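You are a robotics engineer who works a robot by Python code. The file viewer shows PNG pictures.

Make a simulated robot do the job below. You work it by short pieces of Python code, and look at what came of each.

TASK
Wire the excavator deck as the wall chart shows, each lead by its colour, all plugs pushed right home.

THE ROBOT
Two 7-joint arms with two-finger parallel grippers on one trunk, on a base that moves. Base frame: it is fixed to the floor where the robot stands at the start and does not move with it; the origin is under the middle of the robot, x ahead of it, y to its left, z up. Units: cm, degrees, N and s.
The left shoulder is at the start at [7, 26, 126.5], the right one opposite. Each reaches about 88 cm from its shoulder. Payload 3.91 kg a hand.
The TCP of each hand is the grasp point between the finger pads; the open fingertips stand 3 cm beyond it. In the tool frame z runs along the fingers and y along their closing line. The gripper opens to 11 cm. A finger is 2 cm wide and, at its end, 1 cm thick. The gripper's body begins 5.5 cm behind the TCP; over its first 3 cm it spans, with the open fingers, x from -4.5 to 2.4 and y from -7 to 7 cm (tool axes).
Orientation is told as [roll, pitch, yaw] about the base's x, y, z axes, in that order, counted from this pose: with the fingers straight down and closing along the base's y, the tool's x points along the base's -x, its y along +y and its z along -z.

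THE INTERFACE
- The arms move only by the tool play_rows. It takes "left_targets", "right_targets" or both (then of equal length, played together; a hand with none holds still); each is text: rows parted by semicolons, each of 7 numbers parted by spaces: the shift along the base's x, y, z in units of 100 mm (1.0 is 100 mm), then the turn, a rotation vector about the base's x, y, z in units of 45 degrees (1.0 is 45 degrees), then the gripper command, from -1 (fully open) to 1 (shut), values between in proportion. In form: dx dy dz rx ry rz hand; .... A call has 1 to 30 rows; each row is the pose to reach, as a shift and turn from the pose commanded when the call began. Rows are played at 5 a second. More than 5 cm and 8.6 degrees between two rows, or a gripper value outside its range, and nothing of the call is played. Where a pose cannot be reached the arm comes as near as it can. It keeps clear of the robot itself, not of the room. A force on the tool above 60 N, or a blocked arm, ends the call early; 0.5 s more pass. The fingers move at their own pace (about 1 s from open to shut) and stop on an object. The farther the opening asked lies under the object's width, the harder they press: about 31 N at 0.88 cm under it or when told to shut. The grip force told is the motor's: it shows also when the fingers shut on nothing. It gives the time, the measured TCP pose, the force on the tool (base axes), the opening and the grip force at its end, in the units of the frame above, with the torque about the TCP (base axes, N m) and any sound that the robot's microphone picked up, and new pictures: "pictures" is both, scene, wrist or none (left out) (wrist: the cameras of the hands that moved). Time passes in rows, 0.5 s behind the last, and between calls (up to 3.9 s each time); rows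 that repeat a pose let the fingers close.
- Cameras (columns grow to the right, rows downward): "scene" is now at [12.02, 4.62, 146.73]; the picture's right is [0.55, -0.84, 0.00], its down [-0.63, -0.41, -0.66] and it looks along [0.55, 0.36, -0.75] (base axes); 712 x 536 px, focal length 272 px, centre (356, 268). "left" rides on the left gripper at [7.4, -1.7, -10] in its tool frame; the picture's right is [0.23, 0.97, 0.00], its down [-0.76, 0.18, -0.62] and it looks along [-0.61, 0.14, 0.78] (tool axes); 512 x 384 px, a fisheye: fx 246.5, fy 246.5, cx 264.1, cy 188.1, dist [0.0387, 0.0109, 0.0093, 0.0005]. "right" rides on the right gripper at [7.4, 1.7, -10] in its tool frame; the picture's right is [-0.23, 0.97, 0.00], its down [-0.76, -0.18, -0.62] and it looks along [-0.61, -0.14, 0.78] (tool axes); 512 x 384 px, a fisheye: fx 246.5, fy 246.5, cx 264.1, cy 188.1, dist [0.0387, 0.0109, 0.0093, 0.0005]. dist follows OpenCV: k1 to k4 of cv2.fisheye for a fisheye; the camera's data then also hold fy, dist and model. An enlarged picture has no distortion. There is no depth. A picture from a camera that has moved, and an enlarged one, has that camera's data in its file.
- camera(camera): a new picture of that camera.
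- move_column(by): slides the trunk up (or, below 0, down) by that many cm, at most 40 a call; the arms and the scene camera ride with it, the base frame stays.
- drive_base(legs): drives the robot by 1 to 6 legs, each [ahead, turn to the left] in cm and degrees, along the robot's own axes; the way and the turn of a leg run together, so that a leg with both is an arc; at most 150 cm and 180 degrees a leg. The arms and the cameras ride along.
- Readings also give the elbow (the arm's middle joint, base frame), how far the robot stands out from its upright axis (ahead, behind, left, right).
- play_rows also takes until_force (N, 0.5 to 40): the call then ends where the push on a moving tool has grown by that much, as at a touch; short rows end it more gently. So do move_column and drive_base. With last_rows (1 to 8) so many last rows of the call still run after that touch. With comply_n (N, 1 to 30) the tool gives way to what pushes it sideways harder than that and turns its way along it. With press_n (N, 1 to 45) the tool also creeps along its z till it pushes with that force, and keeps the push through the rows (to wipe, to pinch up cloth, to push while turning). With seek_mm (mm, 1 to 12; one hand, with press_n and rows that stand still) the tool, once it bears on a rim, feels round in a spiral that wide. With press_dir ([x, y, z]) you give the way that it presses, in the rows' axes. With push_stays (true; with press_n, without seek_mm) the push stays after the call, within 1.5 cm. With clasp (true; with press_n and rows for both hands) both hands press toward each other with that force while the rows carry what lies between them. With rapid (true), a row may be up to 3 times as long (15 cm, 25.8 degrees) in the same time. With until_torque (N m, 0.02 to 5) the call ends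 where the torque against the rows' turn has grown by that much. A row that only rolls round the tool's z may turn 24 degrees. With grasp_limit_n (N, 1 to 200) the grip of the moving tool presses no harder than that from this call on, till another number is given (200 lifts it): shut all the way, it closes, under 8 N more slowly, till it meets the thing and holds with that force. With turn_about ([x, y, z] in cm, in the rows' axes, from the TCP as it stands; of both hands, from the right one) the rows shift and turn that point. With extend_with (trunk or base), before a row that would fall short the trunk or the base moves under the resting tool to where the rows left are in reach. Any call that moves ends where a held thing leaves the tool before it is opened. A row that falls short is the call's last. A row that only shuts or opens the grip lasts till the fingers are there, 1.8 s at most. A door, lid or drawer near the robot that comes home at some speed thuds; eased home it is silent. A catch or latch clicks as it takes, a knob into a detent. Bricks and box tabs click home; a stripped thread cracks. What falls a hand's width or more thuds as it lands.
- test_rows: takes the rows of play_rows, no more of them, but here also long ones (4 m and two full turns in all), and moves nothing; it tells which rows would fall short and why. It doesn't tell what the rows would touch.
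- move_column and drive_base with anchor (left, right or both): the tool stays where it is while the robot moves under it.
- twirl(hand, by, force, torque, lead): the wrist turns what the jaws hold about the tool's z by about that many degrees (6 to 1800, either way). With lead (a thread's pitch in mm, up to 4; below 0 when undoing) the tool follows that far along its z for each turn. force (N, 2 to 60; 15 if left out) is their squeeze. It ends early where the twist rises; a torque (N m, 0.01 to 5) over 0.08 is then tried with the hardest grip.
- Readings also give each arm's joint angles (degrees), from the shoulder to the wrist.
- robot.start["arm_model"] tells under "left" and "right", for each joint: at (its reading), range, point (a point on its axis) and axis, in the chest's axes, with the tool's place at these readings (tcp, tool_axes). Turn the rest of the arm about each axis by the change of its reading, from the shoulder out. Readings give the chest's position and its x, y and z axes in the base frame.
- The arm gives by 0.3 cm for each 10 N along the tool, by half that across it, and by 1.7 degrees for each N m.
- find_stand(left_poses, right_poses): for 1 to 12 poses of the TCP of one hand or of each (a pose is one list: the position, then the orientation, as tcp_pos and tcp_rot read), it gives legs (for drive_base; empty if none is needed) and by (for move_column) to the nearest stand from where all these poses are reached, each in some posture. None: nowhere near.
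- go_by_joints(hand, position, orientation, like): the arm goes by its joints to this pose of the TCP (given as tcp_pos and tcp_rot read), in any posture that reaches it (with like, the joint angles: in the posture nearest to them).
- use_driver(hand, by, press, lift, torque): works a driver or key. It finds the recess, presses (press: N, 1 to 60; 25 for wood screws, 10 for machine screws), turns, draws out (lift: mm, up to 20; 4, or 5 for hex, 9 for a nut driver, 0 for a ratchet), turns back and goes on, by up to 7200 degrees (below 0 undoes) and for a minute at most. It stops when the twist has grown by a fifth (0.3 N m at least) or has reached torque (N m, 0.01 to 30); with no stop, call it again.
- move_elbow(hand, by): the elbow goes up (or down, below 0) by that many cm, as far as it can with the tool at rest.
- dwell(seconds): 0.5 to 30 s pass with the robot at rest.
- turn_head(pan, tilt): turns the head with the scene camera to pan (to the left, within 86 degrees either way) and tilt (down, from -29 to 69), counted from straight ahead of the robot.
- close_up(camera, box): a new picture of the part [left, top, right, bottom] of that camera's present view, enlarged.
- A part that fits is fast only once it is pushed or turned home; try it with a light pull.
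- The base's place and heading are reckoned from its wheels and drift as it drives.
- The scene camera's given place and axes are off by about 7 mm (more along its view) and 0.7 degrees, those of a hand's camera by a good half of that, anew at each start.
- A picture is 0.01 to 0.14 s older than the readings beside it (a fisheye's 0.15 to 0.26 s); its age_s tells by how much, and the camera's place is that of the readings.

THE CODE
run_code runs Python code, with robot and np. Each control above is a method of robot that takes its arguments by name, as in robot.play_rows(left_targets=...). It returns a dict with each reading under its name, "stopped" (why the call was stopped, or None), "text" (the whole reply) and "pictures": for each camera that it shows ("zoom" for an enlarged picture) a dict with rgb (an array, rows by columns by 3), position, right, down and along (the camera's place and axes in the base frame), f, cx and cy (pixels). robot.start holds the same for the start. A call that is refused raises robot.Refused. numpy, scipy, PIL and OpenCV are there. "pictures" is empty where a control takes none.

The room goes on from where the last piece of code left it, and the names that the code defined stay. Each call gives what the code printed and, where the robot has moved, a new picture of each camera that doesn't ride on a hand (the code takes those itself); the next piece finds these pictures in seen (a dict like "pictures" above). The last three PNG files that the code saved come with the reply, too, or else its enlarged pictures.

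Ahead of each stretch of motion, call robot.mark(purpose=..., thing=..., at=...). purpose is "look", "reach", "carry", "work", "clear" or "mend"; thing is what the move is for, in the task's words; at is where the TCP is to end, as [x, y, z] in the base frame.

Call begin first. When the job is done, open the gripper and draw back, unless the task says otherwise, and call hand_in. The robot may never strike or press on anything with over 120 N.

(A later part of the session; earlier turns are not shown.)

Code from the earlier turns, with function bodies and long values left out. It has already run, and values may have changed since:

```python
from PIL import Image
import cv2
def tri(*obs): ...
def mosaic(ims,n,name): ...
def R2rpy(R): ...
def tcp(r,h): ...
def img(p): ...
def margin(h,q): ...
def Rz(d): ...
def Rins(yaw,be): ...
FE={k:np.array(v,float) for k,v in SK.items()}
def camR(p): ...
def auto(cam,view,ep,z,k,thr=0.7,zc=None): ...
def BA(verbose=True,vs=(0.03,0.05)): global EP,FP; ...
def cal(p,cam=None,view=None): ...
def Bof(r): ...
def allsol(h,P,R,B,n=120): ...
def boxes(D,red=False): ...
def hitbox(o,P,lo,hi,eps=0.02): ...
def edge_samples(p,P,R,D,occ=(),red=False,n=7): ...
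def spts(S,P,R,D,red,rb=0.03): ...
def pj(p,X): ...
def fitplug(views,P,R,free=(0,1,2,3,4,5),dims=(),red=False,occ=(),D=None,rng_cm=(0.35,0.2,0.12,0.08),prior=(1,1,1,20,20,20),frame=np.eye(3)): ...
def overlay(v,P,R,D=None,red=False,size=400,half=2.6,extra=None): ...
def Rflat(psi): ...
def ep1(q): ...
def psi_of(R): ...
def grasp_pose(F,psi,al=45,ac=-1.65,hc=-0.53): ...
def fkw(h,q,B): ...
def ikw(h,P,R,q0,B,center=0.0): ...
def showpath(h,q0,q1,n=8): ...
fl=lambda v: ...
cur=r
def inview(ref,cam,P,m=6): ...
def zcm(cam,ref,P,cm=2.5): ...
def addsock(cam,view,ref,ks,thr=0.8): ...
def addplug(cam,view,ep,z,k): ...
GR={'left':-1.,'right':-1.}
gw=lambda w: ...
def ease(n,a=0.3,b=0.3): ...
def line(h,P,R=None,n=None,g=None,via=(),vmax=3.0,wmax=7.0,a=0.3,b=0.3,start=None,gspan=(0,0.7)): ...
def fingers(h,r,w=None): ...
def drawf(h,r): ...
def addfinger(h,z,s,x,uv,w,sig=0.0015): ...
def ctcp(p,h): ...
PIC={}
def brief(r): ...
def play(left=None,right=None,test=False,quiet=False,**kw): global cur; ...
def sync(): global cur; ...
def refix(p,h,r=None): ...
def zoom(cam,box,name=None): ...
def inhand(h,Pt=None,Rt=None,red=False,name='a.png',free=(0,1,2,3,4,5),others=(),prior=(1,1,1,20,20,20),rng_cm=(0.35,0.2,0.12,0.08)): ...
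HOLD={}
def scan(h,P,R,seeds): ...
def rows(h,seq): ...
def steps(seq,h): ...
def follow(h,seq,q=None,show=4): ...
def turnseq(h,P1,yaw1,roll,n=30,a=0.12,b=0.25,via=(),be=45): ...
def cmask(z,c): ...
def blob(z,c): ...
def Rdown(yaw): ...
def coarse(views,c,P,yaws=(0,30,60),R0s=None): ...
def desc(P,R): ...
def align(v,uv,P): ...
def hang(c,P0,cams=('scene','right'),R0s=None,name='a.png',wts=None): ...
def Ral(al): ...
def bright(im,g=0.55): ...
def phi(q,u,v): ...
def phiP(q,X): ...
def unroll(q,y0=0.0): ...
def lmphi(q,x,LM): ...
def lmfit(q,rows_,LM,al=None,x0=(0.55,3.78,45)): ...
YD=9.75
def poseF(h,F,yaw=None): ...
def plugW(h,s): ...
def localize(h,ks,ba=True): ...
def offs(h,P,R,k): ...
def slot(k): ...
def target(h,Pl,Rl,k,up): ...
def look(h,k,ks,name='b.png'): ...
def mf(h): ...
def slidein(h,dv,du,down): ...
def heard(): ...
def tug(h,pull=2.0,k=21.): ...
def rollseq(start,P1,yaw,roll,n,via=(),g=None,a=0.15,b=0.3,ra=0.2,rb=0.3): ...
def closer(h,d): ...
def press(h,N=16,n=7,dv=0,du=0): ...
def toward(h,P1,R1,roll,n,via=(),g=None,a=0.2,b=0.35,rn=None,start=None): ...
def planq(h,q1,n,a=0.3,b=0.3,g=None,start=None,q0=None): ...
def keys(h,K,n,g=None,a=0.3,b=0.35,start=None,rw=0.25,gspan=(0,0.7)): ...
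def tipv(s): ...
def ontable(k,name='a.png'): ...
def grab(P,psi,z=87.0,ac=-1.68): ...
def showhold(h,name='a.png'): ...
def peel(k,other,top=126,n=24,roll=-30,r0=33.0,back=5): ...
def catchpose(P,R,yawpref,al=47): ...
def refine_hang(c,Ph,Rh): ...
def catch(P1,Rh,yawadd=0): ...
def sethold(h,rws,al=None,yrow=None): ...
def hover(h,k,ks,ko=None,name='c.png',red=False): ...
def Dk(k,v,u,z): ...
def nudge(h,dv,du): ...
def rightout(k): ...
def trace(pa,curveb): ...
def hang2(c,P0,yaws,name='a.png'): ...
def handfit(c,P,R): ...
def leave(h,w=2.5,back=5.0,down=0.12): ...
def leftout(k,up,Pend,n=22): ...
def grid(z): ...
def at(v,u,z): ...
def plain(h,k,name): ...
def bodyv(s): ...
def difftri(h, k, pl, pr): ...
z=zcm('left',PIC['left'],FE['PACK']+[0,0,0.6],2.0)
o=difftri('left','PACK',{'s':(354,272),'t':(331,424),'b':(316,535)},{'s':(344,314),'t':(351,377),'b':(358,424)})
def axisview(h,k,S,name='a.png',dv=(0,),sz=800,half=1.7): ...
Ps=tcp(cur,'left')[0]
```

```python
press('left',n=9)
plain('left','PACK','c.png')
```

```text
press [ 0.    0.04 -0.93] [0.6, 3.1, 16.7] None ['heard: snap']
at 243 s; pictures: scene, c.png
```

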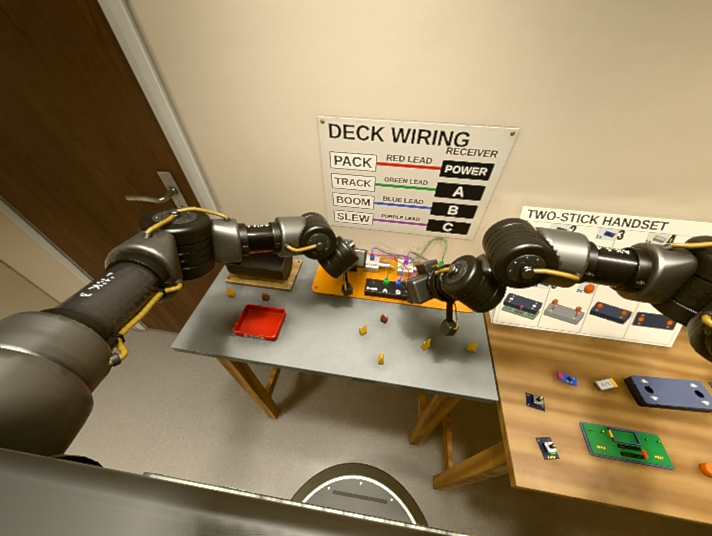

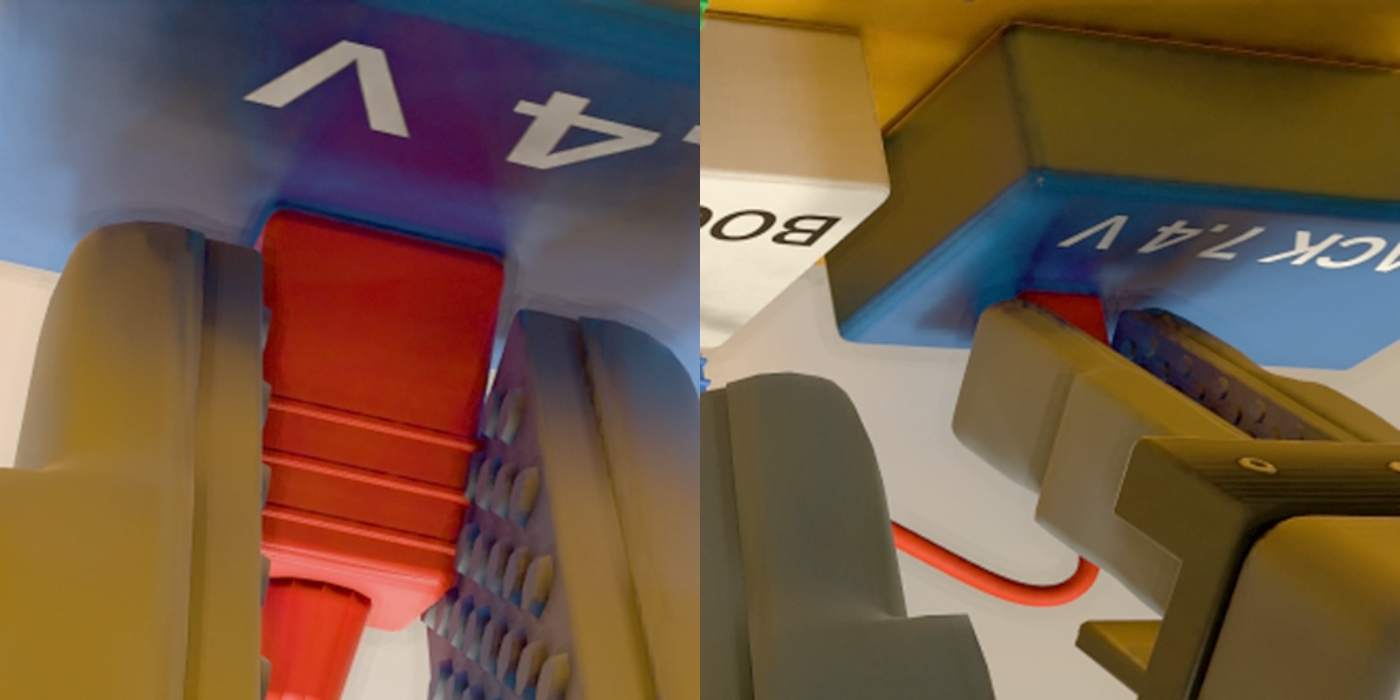

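```python
robot.mark(purpose='work',thing='red plug in PACK, checked with a light pull',at=fl(tcp(cur,'left')[0]))
tug('left',pull=3,k=21)
plain('left','PACK','c.png')
```

```text
tug 0.94 [ 0.06 -0.05  0.06] [-0.5   1.77  1.11] None []
at 244 s; pictures: scene, c.png
```

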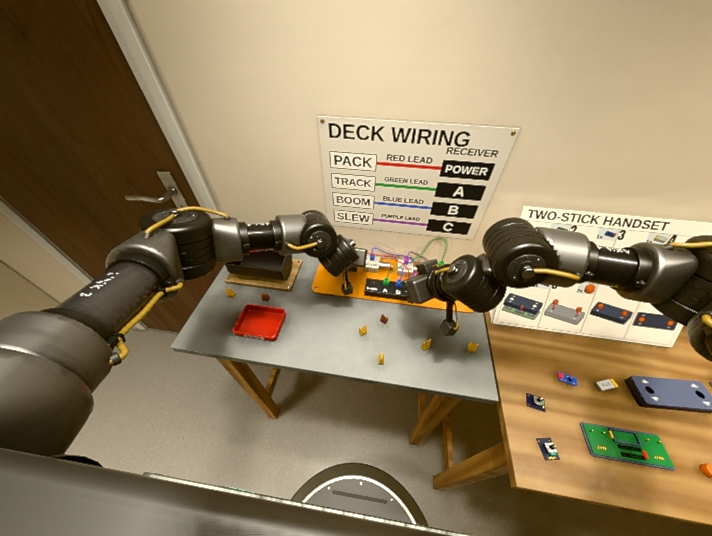

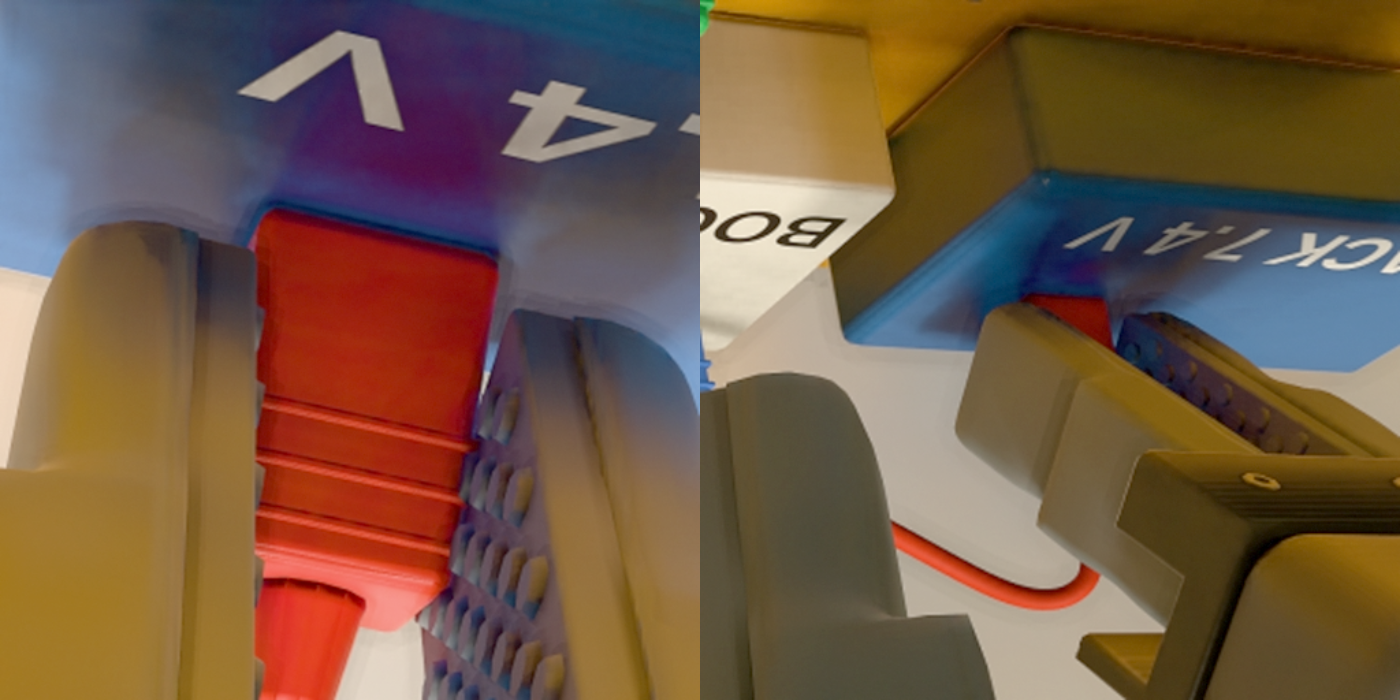

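```python
P,R=tcp(cur,'left')
play(left=[(P+[0,0,0.24*s],R,1.0) for s in(0.6,1,1,1,1)],quiet=True); print(tcp(cur,'left')[0]-P,mf('left'),cur['stopped'],heard())
plain('left','PACK','c.png')
```

```text
[-0.    0.02 -0.03] [ 1.31  2.29 -2.92] None []
at 246 s; pictures: scene, c.png
```

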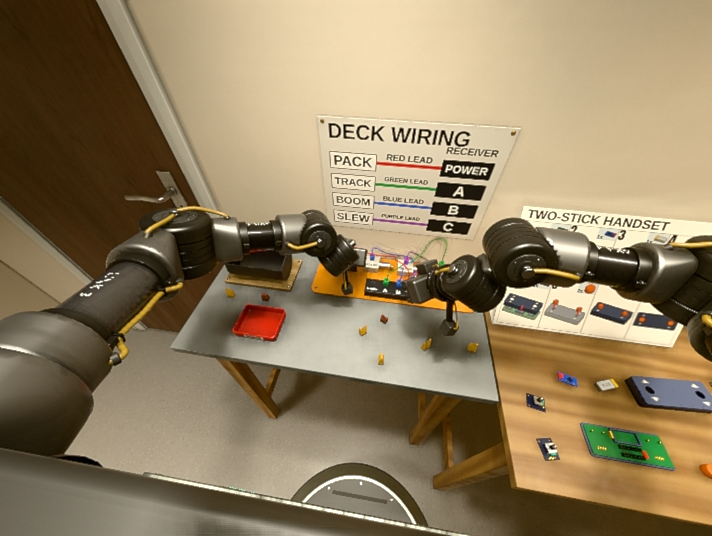

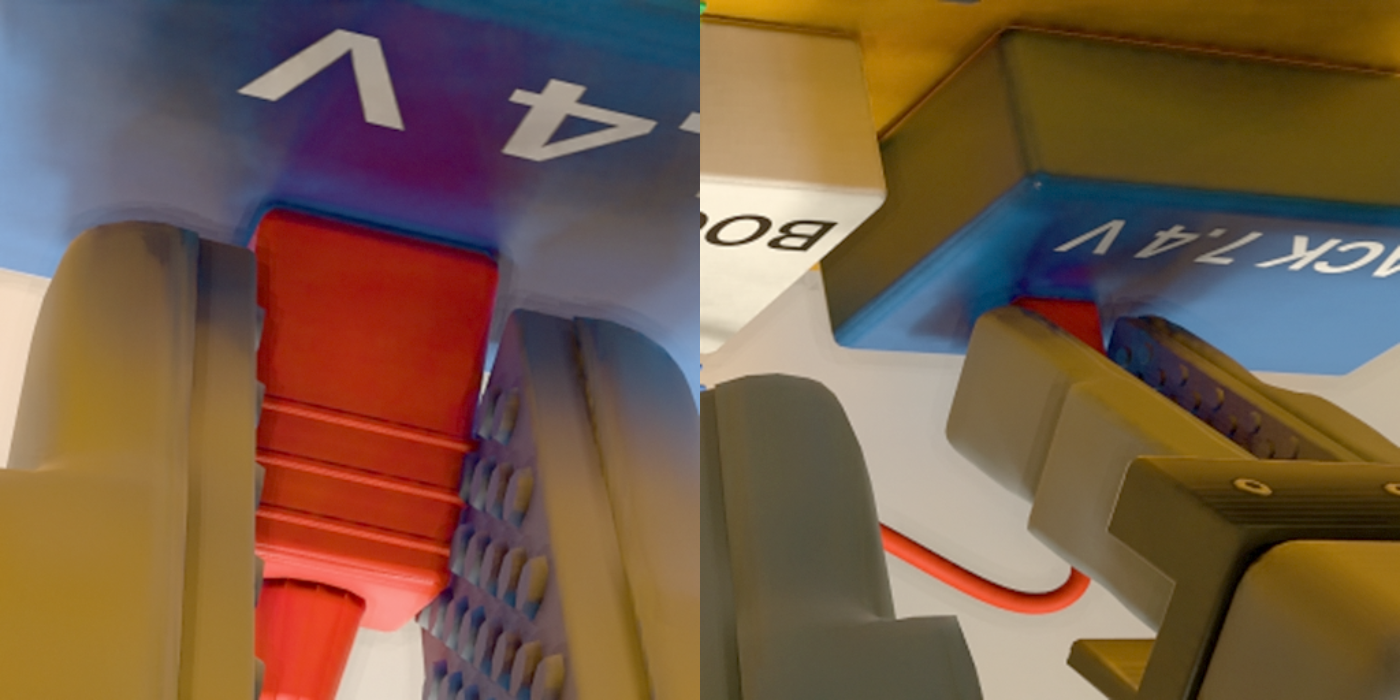

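```python
sl=leave('left',w=2.15,down=0.17,back=3.0); sl=[(sl[0][0],sl[0][1],1.0)]+sl; P=sl[-1][0]
WL=np.array([66.5,46,100.5])
sl=sl+keys('left',[(P+Rz(YD)@[-2.6,2.2,2.2],Rins(-8,45)),(WL,Rins(-40,45))],13,g=gw(3.0),a=0.06,b=0.4,start=sl[-1],gspan=(0.4,1),rw=0.3)
print(steps(sl,'left')); print(follow('left',sl,show=4))
for yaw in(9.75,15,20,25,30):
    K=[poseF('right',Dk('POWER',-3.3,-2.5,5.8),max(yaw+5,28)),poseF('right',Dk('POWER',-1.0,-0.15,3.2),yaw+2),poseF('right',Dk('POWER',0,0,1.85),yaw)]
    s=keys('right',K,16,a=0.3,b=0.45)+[(*poseF('right',Dk('POWER',0,0,-0.9),yaw),1.0)]
    q,w=follow('right',s,show=0); print(yaw,q.round(0),margin('right',q).round(0))
```

```text
(20, np.float64(1.7983163007002125), np.float64(6.023805187752251))
3 [78. 37. 90.] [ 73.  17. -95.  81. -47. -51. 134.] 0.01
7 [76. 37. 93.] [ 75.  21. -93.  90. -51. -52. 136.] 0.0
11 [72. 40. 96.] [ 79.  36. -97. 104. -36. -37. 112.] 0.0
15 [68. 44. 99.] [ 82.  49. -97. 109. -34. -18.  95.] 0.0
19 [ 66.  46. 100.] [ 84.  53. -97. 110. -35.  -9.  89.] 0.0
(array([ 84.33,  53.  , -97.08, 109.66, -34.74,  -8.89,  88.85]), np.float64(29.44491900131699))
9.75 [ 73.  -3. -97.  77. -69. -57. 164.] [97. 20. 50. 67. 15. 58.  8.]
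15 [ 73.   0. -98.  81. -63. -56. 156.] [97. 23. 49. 63. 21. 59. 16.]
20 [ 73.   3. -98.  84. -57. -55. 148.] [97. 26. 49. 60. 27. 60. 24.]
25 [ 73.   6. -99.  86. -51. -53. 139.] [97. 29. 48. 58. 33. 62. 33.]
30 [ 72.   9. -97.  88. -46. -51. 130.] [98. 32. 50. 56. 38. 64. 42.]
at 246 s; pictures: none, as the robot has not moved
```

```python
yaw=18
K=[poseF('right',Dk('POWER',-3.3,-2.3,5.8),28),poseF('right',Dk('POWER',-1.0,-0.1,3.2),yaw+2),poseF('right',Dk('POWER',0,0,1.85),yaw)]
P0,R0=tcp(cur,'right'); sr=[(P0,R0,1.0)]*10+keys('right',K,16,a=0.3,b=0.5)
print(steps(sr,'right'))
r=robot.test_rows(left_targets=rows('left',sl+[sl[-1]]*(len(sr)-len(sl))),right_targets=rows('right',sr)); print(r['text'])
if 'every row is in reach' in r['text']:
    robot.mark(purpose='carry',thing='red lead, second plug to the POWER socket (left hand lets go of the PACK plug and clears)',at=fl(K[-1][0]))
    play(left=sl,right=sr)
    Image.fromarray(img(zcm('scene',PIC['scene'],[76,28,92],18))).save('a.png')
    mosaic([PIC['left']['rgb'],PIC['right']['rgb']],2,'b.png')
    plain('right','POWER','c.png')
```

```text
(26, np.float64(1.4469971823750256), np.float64(3.0757282230013914))
every row is in reach
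left [ 66.48  45.94 100.81] [ -0.3 -45.3 -40.3] F [-0.7, -0.1, -0.3] w 2.98 g 0.0 q [ 84.  53. -96. 109. -35.  -8.  89.]
right [72.03 27.74 92.17] [ -0.4 -42.9  18.4] F [0.2, -0.4, -0.5] w 1.29 g 30.7 q [ 75.   2. -95.  85. -66. -55. 155.]
t 251.2 stopped None chest [13.41, 14.13, 126.54] []
at 251 s; pictures: scene, a.png, b.png, c.png
```

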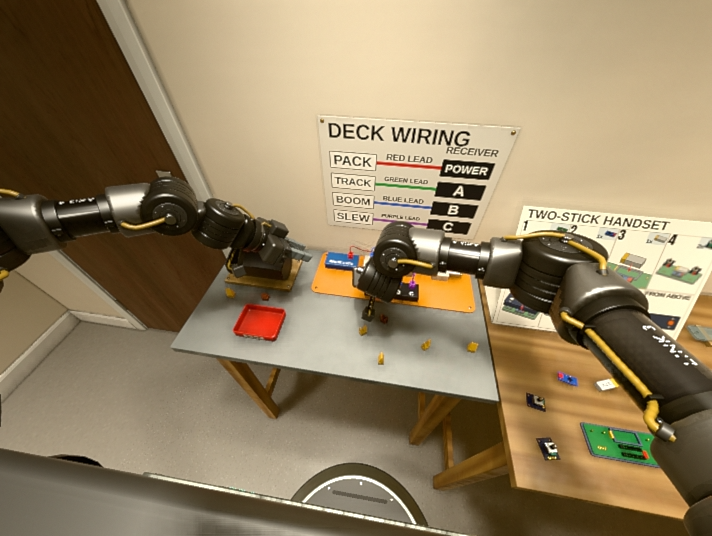

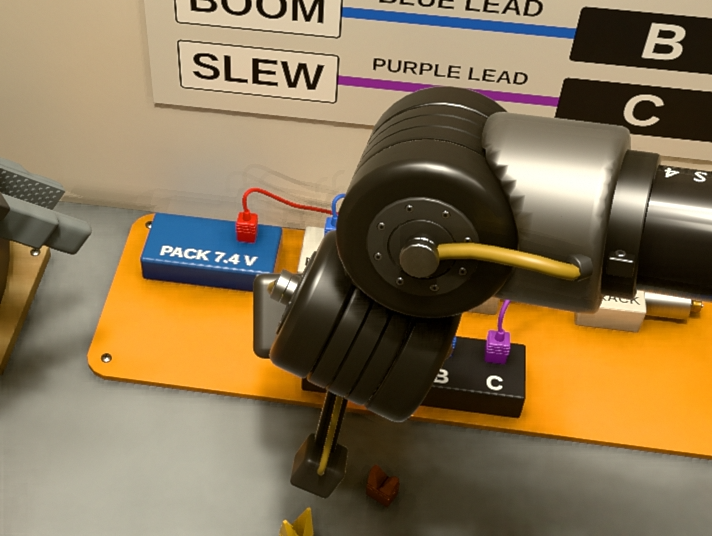

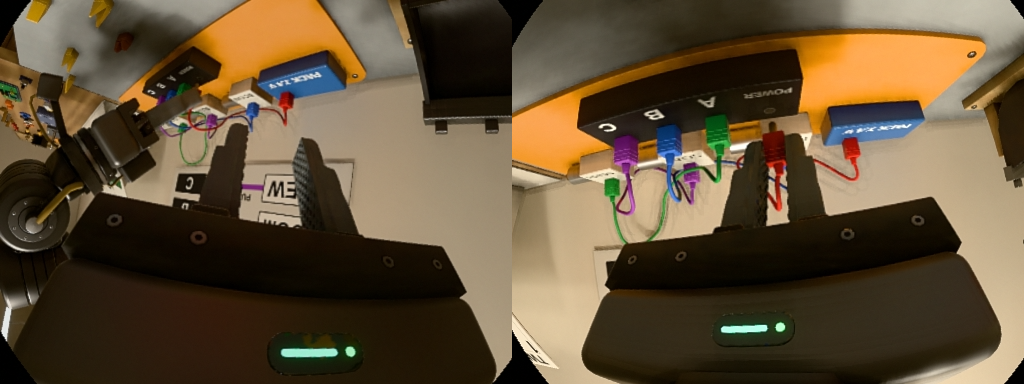

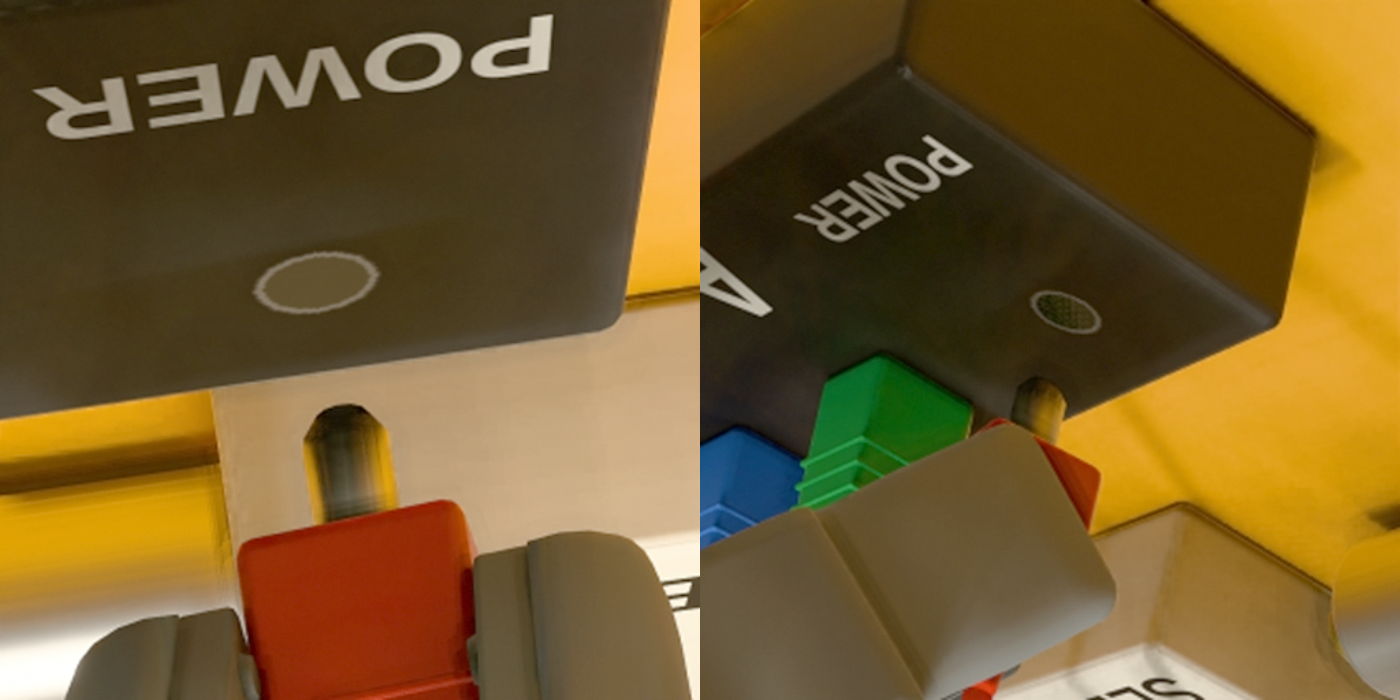

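```python
o=difftri('right','POWER',{'s':(316,283),'t':(343,410)},{'s':(366,312),'t':(342,382)})
print('tip-socket',Rz(-YD)@(o['t']-o['s']))
P,R=tcp(cur,'right'); print('by hold',Rz(-YD)@(P+R@HOLD['right'][0]-FE['POWER'])); print('cam',PIC['right']['position'])
axisview('right','POWER',o['s'])
```

```text
s [73.98 28.32 87.03] [0.04, 0.04]
t [73.85 28.34 87.96] [0.03, 0.03]
tip-socket [-0.13  0.04  0.93]
by hold [-0.09 -0.14  1.9 ]
cam [59.88 25.57 94.46]
right px/cm 235 view dir [ 0.89  0.02 -0.46]
left px/cm 235 view dir [ 0.4  -0.78 -0.47]
at 251 s; pictures: a.png
```

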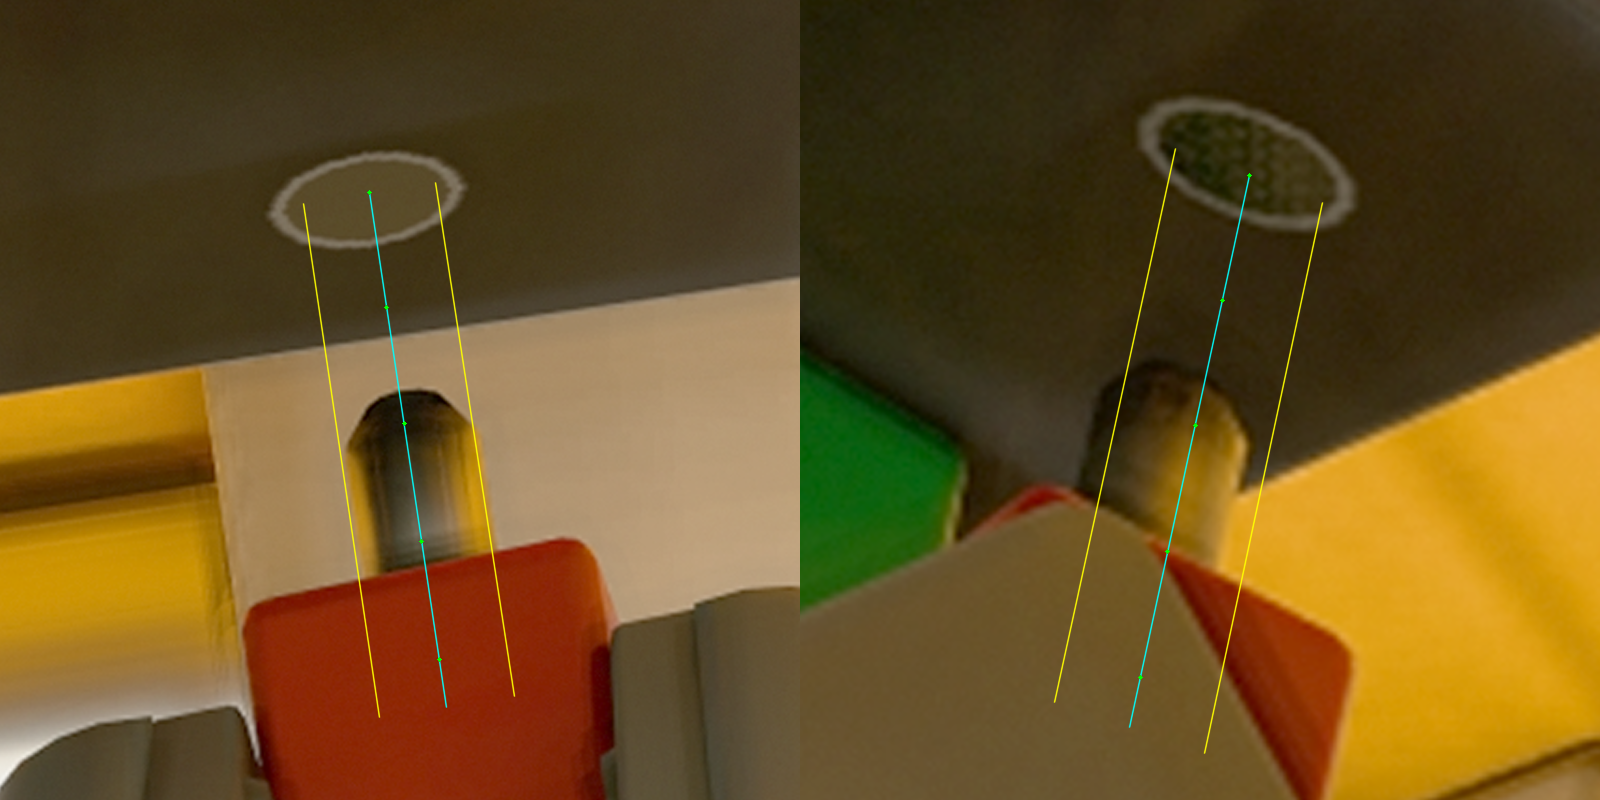

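```python
Ps=tcp(cur,'right')[0]
robot.mark(purpose='work',thing='red plug, pushed into the POWER socket',at=fl(Ps+[0.12,-0.02,-1.9]))
slidein('right',0.12,-0.04,1.6)
plain('right','POWER','c.png')
```

```text
slide [ 0.05  0.16 -0.96] [0.3, 0.1, 0.3] stopped in row 9 (right hand): the force on the tool changed by as much as was asked; the commanded pose now lies on the row's line, as far along as the tool got []
at 253 s; pictures: scene, c.png
```

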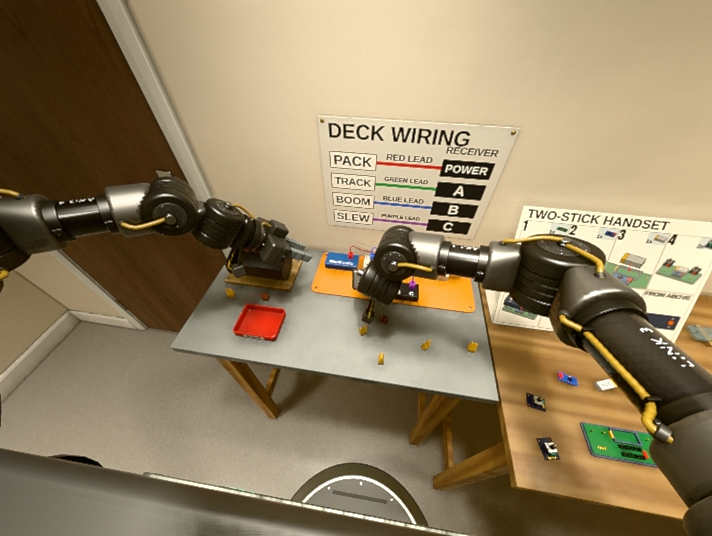

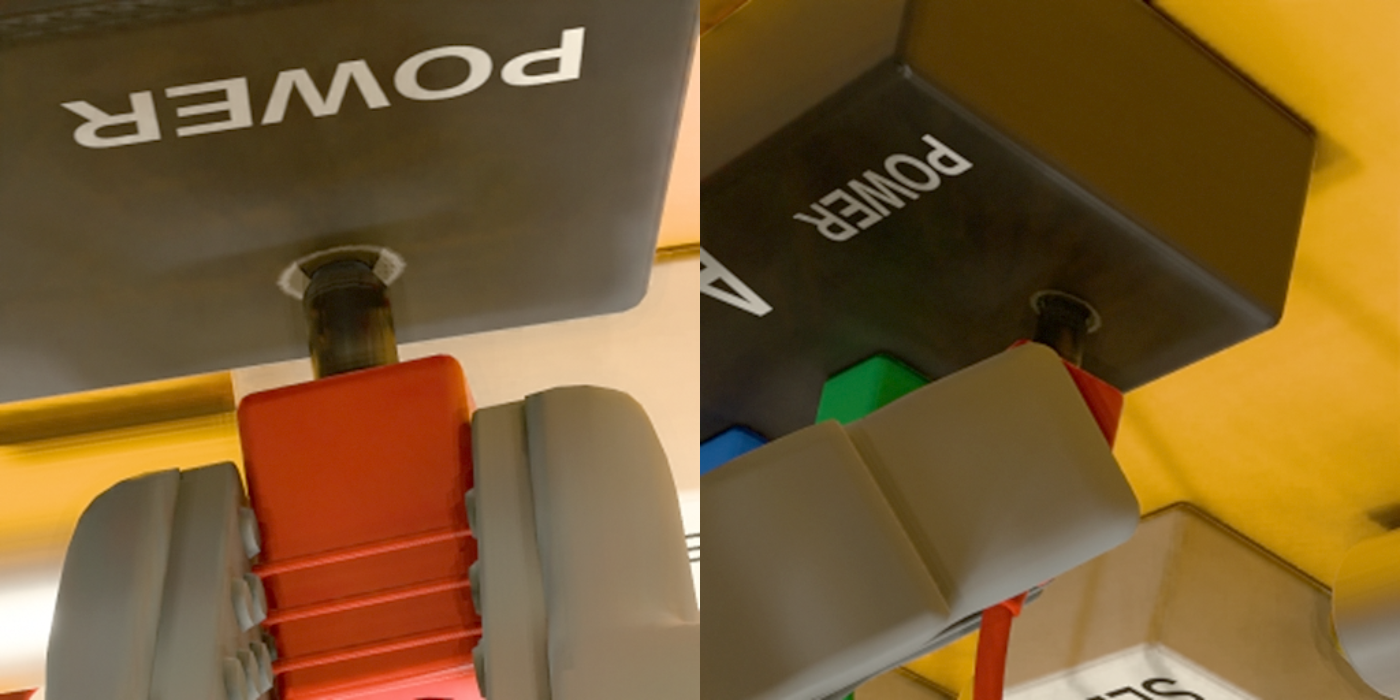

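```python
press('right',n=9)
plain('right','POWER','c.png')
```

```text
press [-0.11 -0.15 -1.03] [0.1, -2.2, 16.1] None ['heard: snap']
at 256 s; pictures: scene, c.png
```

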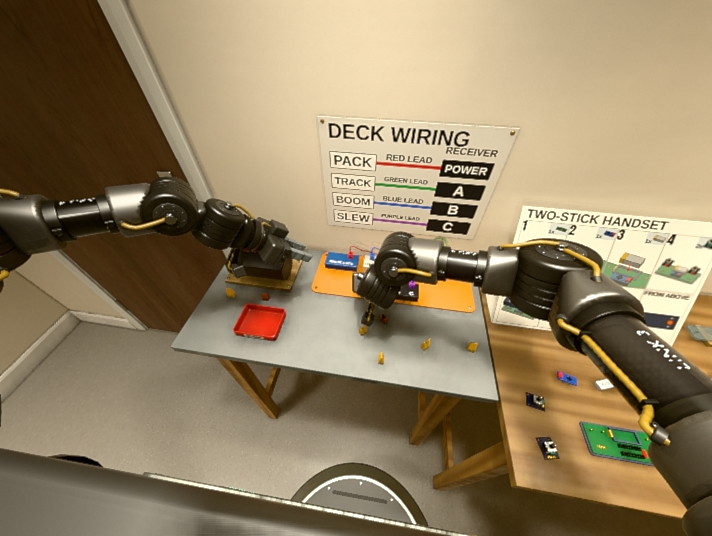

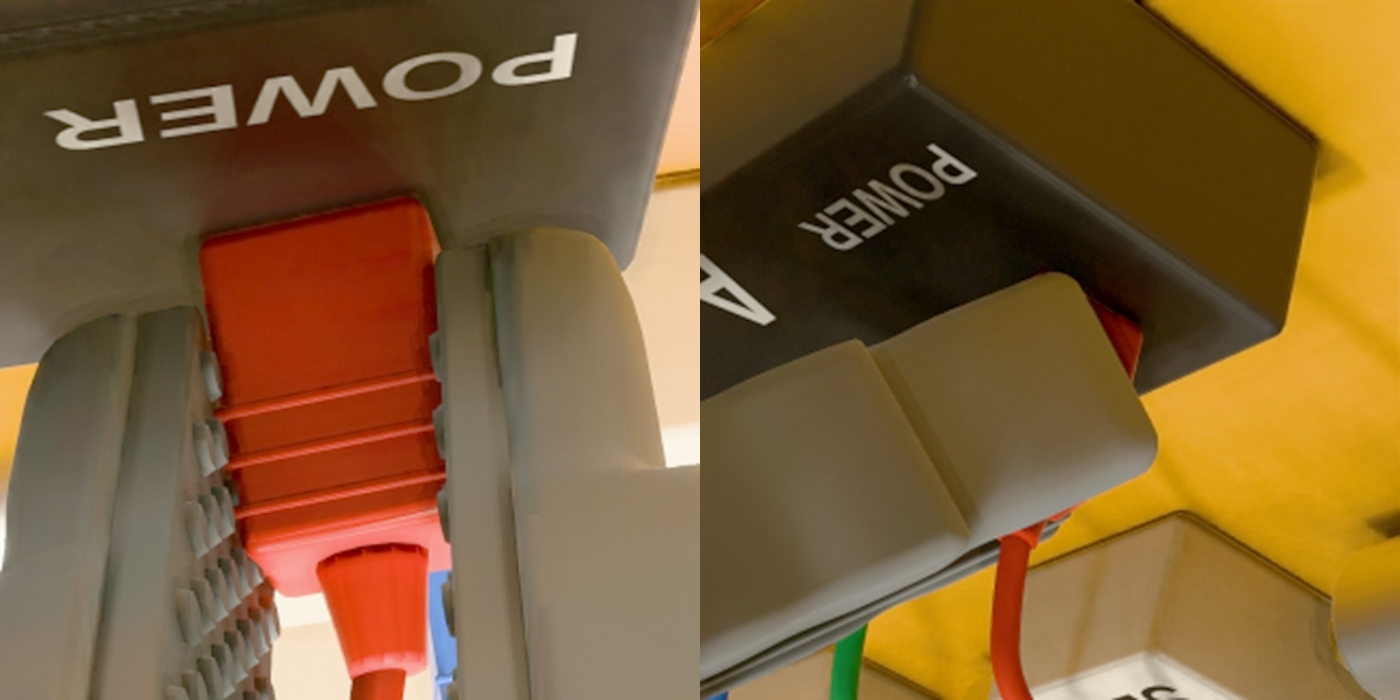

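```python
robot.mark(purpose='work',thing='red plug in POWER, checked with a light pull',at=fl(tcp(cur,'right')[0]))
F0=cur['right_ft_force'][2]
tug('right',pull=3.5,k=21)
F1=mf('right')[2]; k=(F0-F1)/((F0+3.5)/21); print(F1,k)
if F1>-2:
    P,R=tcp(cur,'right'); dz=min(0.28,(F1+3)/max(k,16))
    play(right=[(P+[0,0,dz*s],R,1.0) for s in(0.6,1,1,1,1)],quiet=True); print(dz,tcp(cur,'right')[0]-P,mf('right'),cur['stopped'],heard())
plain('right','POWER','c.png')
```

```text
tug 0.93 [0.1 0.1 0.1] [-0.51 -0.17 -2.36] None []
-2.36 19.77857142857143
at 257 s; pictures: scene, c.png
```

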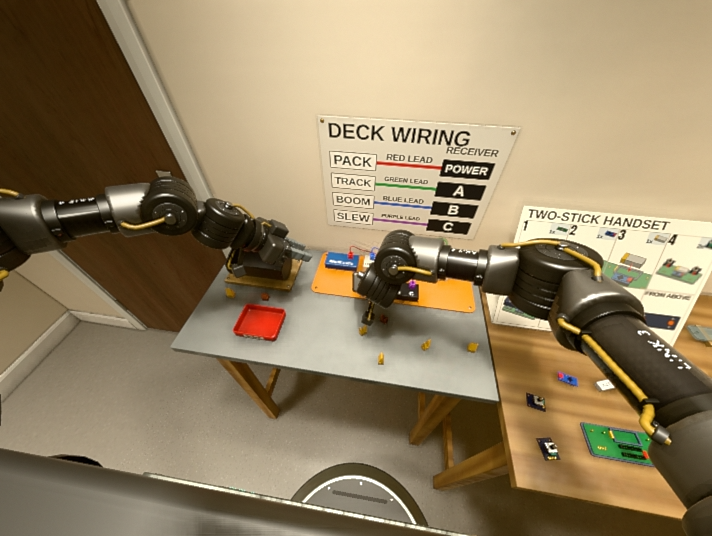

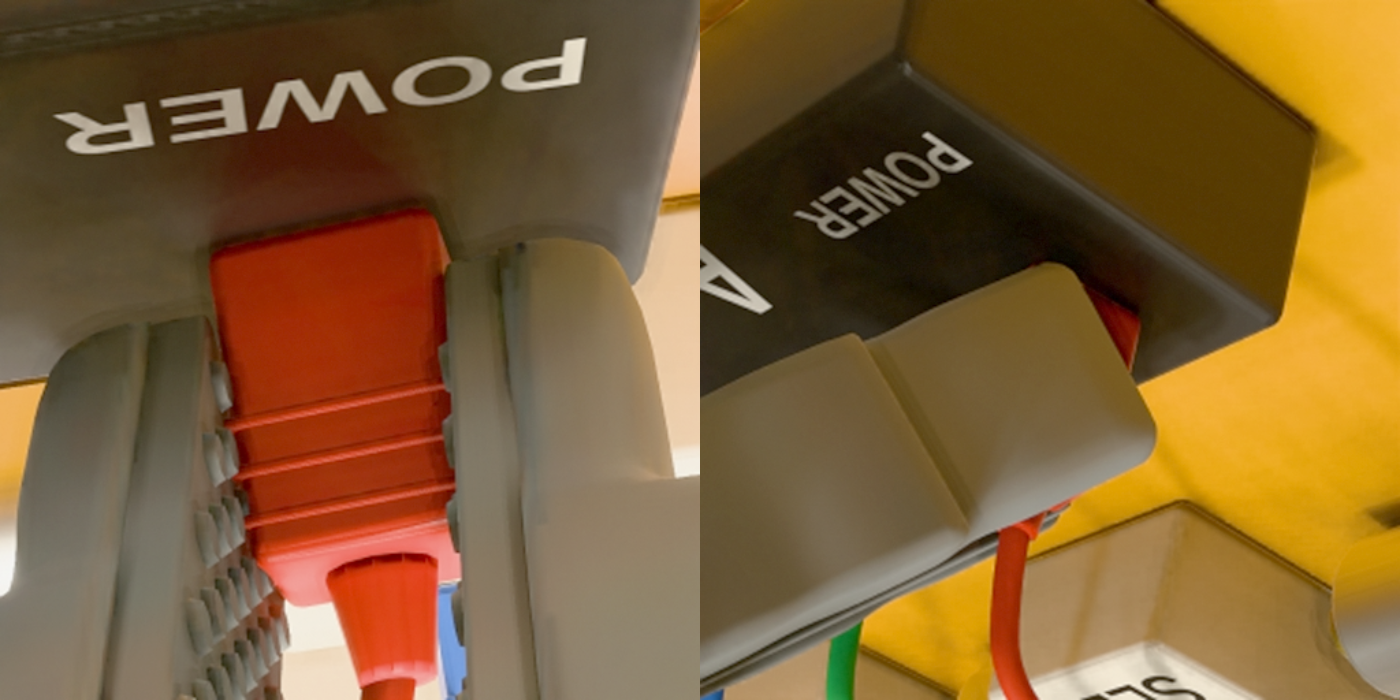

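```python
def look(c,k,cm=2.2,sz=400):
    im=cv2.resize(bright(img(zcm(c,PIC[c],FE[k]+[0,0,0.8],cm)),0.7),(sz,sz))
    if c!='scene': im=np.ascontiguousarray(im[::-1,::-1])
    cv2.putText(im,k+' '+c,(5,20),0,0.6,(255,255,255),2); return im
mosaic([look('right',k) for k in('A','B','C','PACK')]+[look('left',k) for k in('PACK','BOOM','SLEW','TRACK')],4,'a.png')
Image.fromarray(np.ascontiguousarray(bright(img(zcm('left',PIC['left'],[78,26,91],13)),0.75)[::-1,::-1])).save('b.png')
```

```text
at 257 s; pictures: a.png, b.png
```

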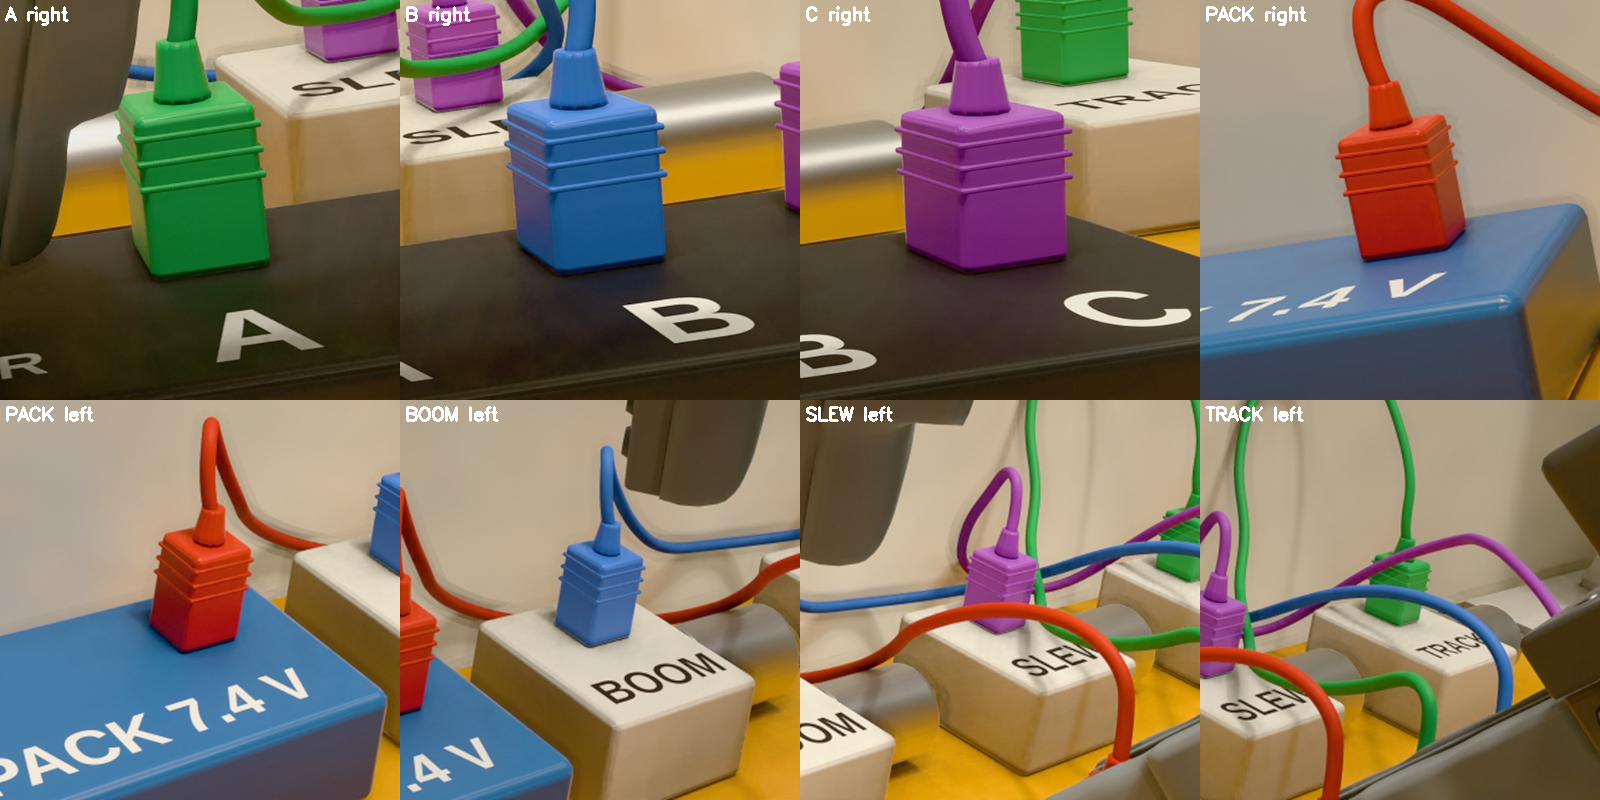

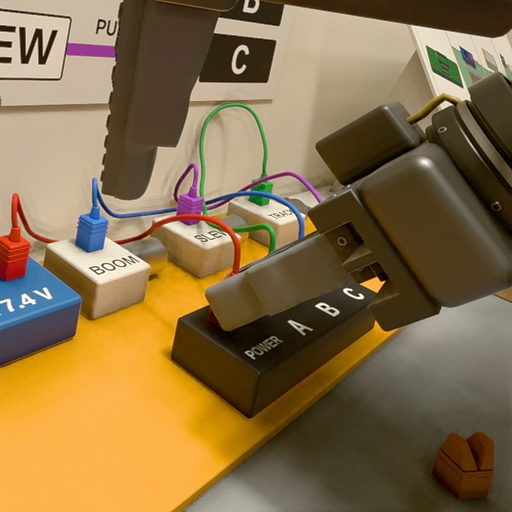

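```python
sr=leave('right',w=2.15,down=0.13,back=3.0); sr=[(sr[0][0],sr[0][1],1.0)]+sr; P=sr[-1][0]
ER=np.array([60,8,105.])
sr=sr+keys('right',[(P+Rz(18)@[-2.8,-1.6,2.8],Rins(24,43)),(ER,Rins(38,45))],15,g=-1.0,a=0.08,b=0.45,start=sr[-1],gspan=(0.35,1))
P0,R0=tcp(cur,'left'); EL=np.array([60.5,49,106.])
sl=[(P0,R0,GR['left'])]*10+line('left',EL,n=12,g=-1.0,a=0.4,b=0.45,gspan=(0.1,1))
print(steps(sr,'right'),steps(sl,'left')); print(follow('right',sr,show=4)); print(follow('left',sl,show=6))
r=robot.test_rows(left_targets=rows('left',sl),right_targets=rows('right',sr)); print(r['text'])
if 'every row is in reach' in r['text']:
    robot.mark(purpose='clear',thing='red plug in POWER let go; both hands drawn back from the deck',at=fl(ER))
    play(left=sl,right=sr); print(heard())
    Image.fromarray(img(zcm('scene',PIC['scene'],[78,24,90],20))).save('a.png')
    mosaic([look('right',k,sz=380) for k in('POWER','A','B','C','PACK','BOOM','SLEW','TRACK')]+[look('left',k,sz=380) for k in('POWER','A','B','C','PACK','BOOM','SLEW','TRACK')],4,'b.png')
    Image.fromarray(img(zcm('scene',PIC['scene'],[66,30,88],42))).save('c.png')
```

```text
(22, np.float64(2.344996077506578), np.float64(3.0389431327795937)) (22, np.float64(1.2253304238557663), np.float64(3.895368034302952e-15))
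3 [72. 28. 90.] [ 74.   2. -96.  84. -63. -56. 152.] 0.01
7 [70. 27. 93.] [ 74.   3. -92.  92. -75. -58. 162.] 0.02
11 [65. 21. 98.] [ 82.  13. -94. 116. -81. -53. 170.] 0.31
12 [65. 19. 99.] [ 83.  16. -93. 121. -81. -52. 170.] 0.59
13 [ 64.  17. 101.] [ 84.  19. -93. 126. -81. -51. 170.] 0.83
14 [ 63.  15. 102.] [ 85.  22. -93. 131. -81. -50. 170.] 1.01
15 [ 62.  14. 103.] [ 86.  26. -92. 136. -81. -49. 170.] 1.11
16 [ 61.  12. 103.] [ 87.  29. -92. 139. -81. -48. 170.] 1.12
17 [ 61.  10. 104.] [ 89.  29. -92. 139. -81. -45. 170.] 1.68
18 [ 61.   9. 104.] [ 90.  30. -92. 139. -81. -43. 170.] 2.49
19 [ 60.   9. 105.] [ 91.  30. -92. 139. -81. -41. 170.] 3.12
20 [ 60.   8. 105.] [ 92.  31. -92. 139. -81. -40. 170.] 3.51
21 [ 60.   8. 105.] [ 92.  31. -92. 139. -81. -39. 170.] 3.63
(array([ 92.05,  30.86, -92.41, 139.2 , -81.27, -39.1 , 170.09]), np.float64(1.9097682911455252))
5 [ 67.  46. 101.] [ 84.  53. -96. 109. -35.  -8.  89.] 0.0
11 [ 66.  46. 101.] [ 85.  54. -96. 110. -35.  -8.  89.] 0.0
17 [ 62.  48. 105.] [ 89.  62. -95. 119. -40.  -6.  92.] 0.01
(array([ 90.65,  64.03, -94.69, 121.48, -41.06,  -5.59,  93.12]), np.float64(22.515943448809423))
right hand would fall short: row 13, 14, 15, 16, 17, 18, 19, 20, 21, 22 (row 13: joint 5, 7 at its end (1 is at the shoulder); short by 1.3 cm and 0.0 degrees; the last pose is in reach with the trunk moved by 5.0 cm; with extend_with the robot looks for a place from which the rows are in reach)
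at 257 s; pictures: scene
```

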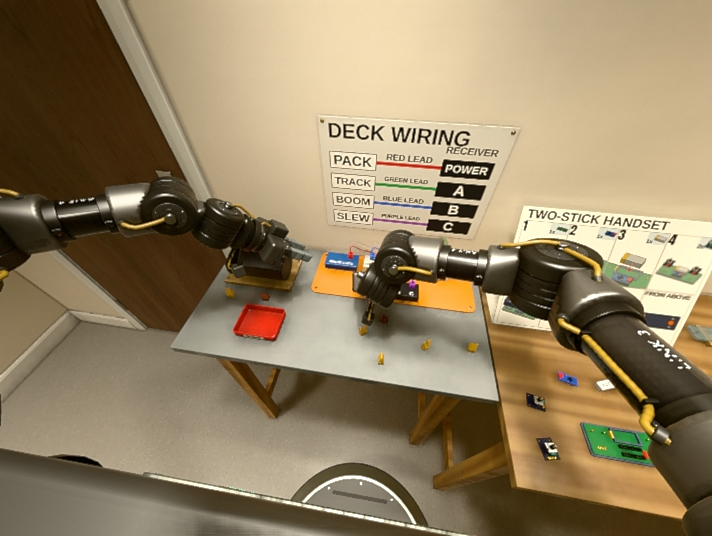

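```python
sr=leave('right',w=2.15,down=0.13,back=3.0); sr=[(sr[0][0],sr[0][1],1.0)]+sr; P=sr[-1][0]
ER=np.array([63,4,104.])
sr=sr+keys('right',[(P+[-2.3,-2.4,2.2],Rins(34,43)),([64.8,15,99.5],Rins(50,45)),(ER,Rins(58,46))],16,g=-1.0,a=0.08,b=0.4,start=sr[-1],gspan=(0.4,1))
sl=[(P0,R0,GR['left'])]*11+line('left',EL,n=12,g=-1.0,a=0.4,b=0.45,gspan=(0.1,1))
print(steps(sr,'right'),steps(sl,'left')); print(follow('right',sr,show=3))
for s in sr[6:]: print(s[0].round(1),R2rpy(s[1]).round(0),round(s[2],2))
r=robot.test_rows(left_targets=rows('left',sl),right_targets=rows('right',sr)); print(r['text'])
```

```text
(23, np.float64(2.506419044208631), np.float64(7.133649974616829)) (23, np.float64(1.2253304238557663), np.float64(3.895368034302952e-15))
2 [72. 28. 90.] [ 74.   2. -96.  83. -62. -56. 151.] 0.0
5 [71. 27. 92.] [ 74.   2. -94.  87. -69. -57. 157.] 0.0
8 [69. 26. 94.] [ 76.   8. -94.  99. -67. -55. 151.] 0.0
11 [66. 21. 97.] [ 78.  22. -94. 115. -56. -49. 133.] 0.0
14 [ 65.  15. 100.] [ 79.  36. -92. 127. -52. -44. 123.] 0.0
17 [ 64.   8. 102.] [ 80.  49. -89. 134. -48. -35. 114.] 0.0
20 [ 63.   5. 104.] [ 81.  57. -88. 136. -47. -28. 109.] 0.02
(array([ 81.18,  58.42, -87.33, 136.68, -46.39, -26.59, 107.62]), np.float64(7.315112848549745))
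[70.1 27.2 92.4] [ -0. -43.  18.] 0.61
[69.7 26.9 92.7] [ -0. -43.  21.] 0.61
[68.7 25.9 93.7] [ -0. -43.  28.] 0.61
[67.8 24.7 94.7] [  0. -43.  35.] 0.61
[66.9 23.1 95.7] [  0. -43.  40.] 0.61
[66.3 21.2 96.7] [  0. -44.  43.] 0.61
[65.7 19.1 97.7] [  0. -44.  46.] 0.61
[65.2 16.9 98.7] [  0. -45.  48.] 0.51
[64.7 14.6 99.7] [ -0. -45.  50.] 0.34
[ 64.3  12.4 100.6] [ -0. -45.  52.] 0.17
[ 64.   10.2 101.5] [ -0. -46.  54.] 0.01
[ 63.7   8.3 102.3] [ -0. -46.  55.] -0.16
[ 63.4   6.7 102.9] [  0. -46.  56.] -0.33
[ 63.2   5.5 103.4] [  0. -46.  57.] -0.5
[ 63.1   4.7 103.7] [  0. -46.  57.] -0.66
[ 63.    4.2 103.9] [  0. -46.  58.] -0.83
[ 63.   4. 104.] [  0. -46.  58.] -1.0
every row is in reach
at 257 s; pictures: scene
```

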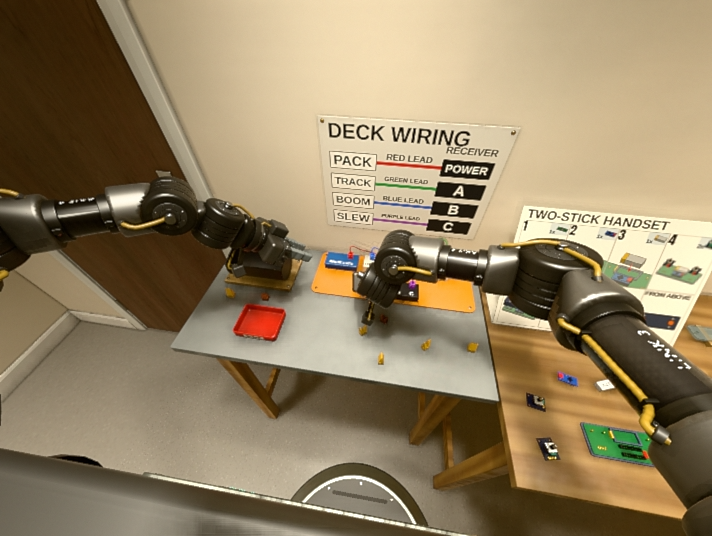

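```python
robot.mark(purpose='clear',thing='red plug in POWER let go; both hands drawn back from the deck',at=fl(ER))
play(left=sl,right=sr); print(heard())
Image.fromarray(img(zcm('scene',PIC['scene'],[78,24,90],20))).save('a.png')
mosaic([look('right',k,sz=380) for k in('POWER','A','B','C','PACK','BOOM','SLEW','TRACK')]+[look('left',k,sz=380) for k in('POWER','A','B','C','PACK','BOOM','SLEW','TRACK')],4,'b.png')
Image.fromarray(img(zcm('scene',PIC['scene'],[66,30,88],42))).save('c.png')
```

```text
left [ 60.53  48.94 105.97] [ -0.1 -45.4 -40.1] F [0.2, 0.7, 0.6] w 10.96 g 0.1 q [ 90.  64. -94. 122. -42.  -6.  93.]
right [ 62.94   3.95 104.16] [  0.  -46.3  57.3] F [0.2, -0.4, 0.6] w 11.0 g 0.0 q [ 80.  58. -86. 137. -47. -27. 108.]
t 262.2 stopped None chest [13.51, 14.14, 126.4] []
[]
at 262 s; pictures: scene, a.png, b.png, c.png
```

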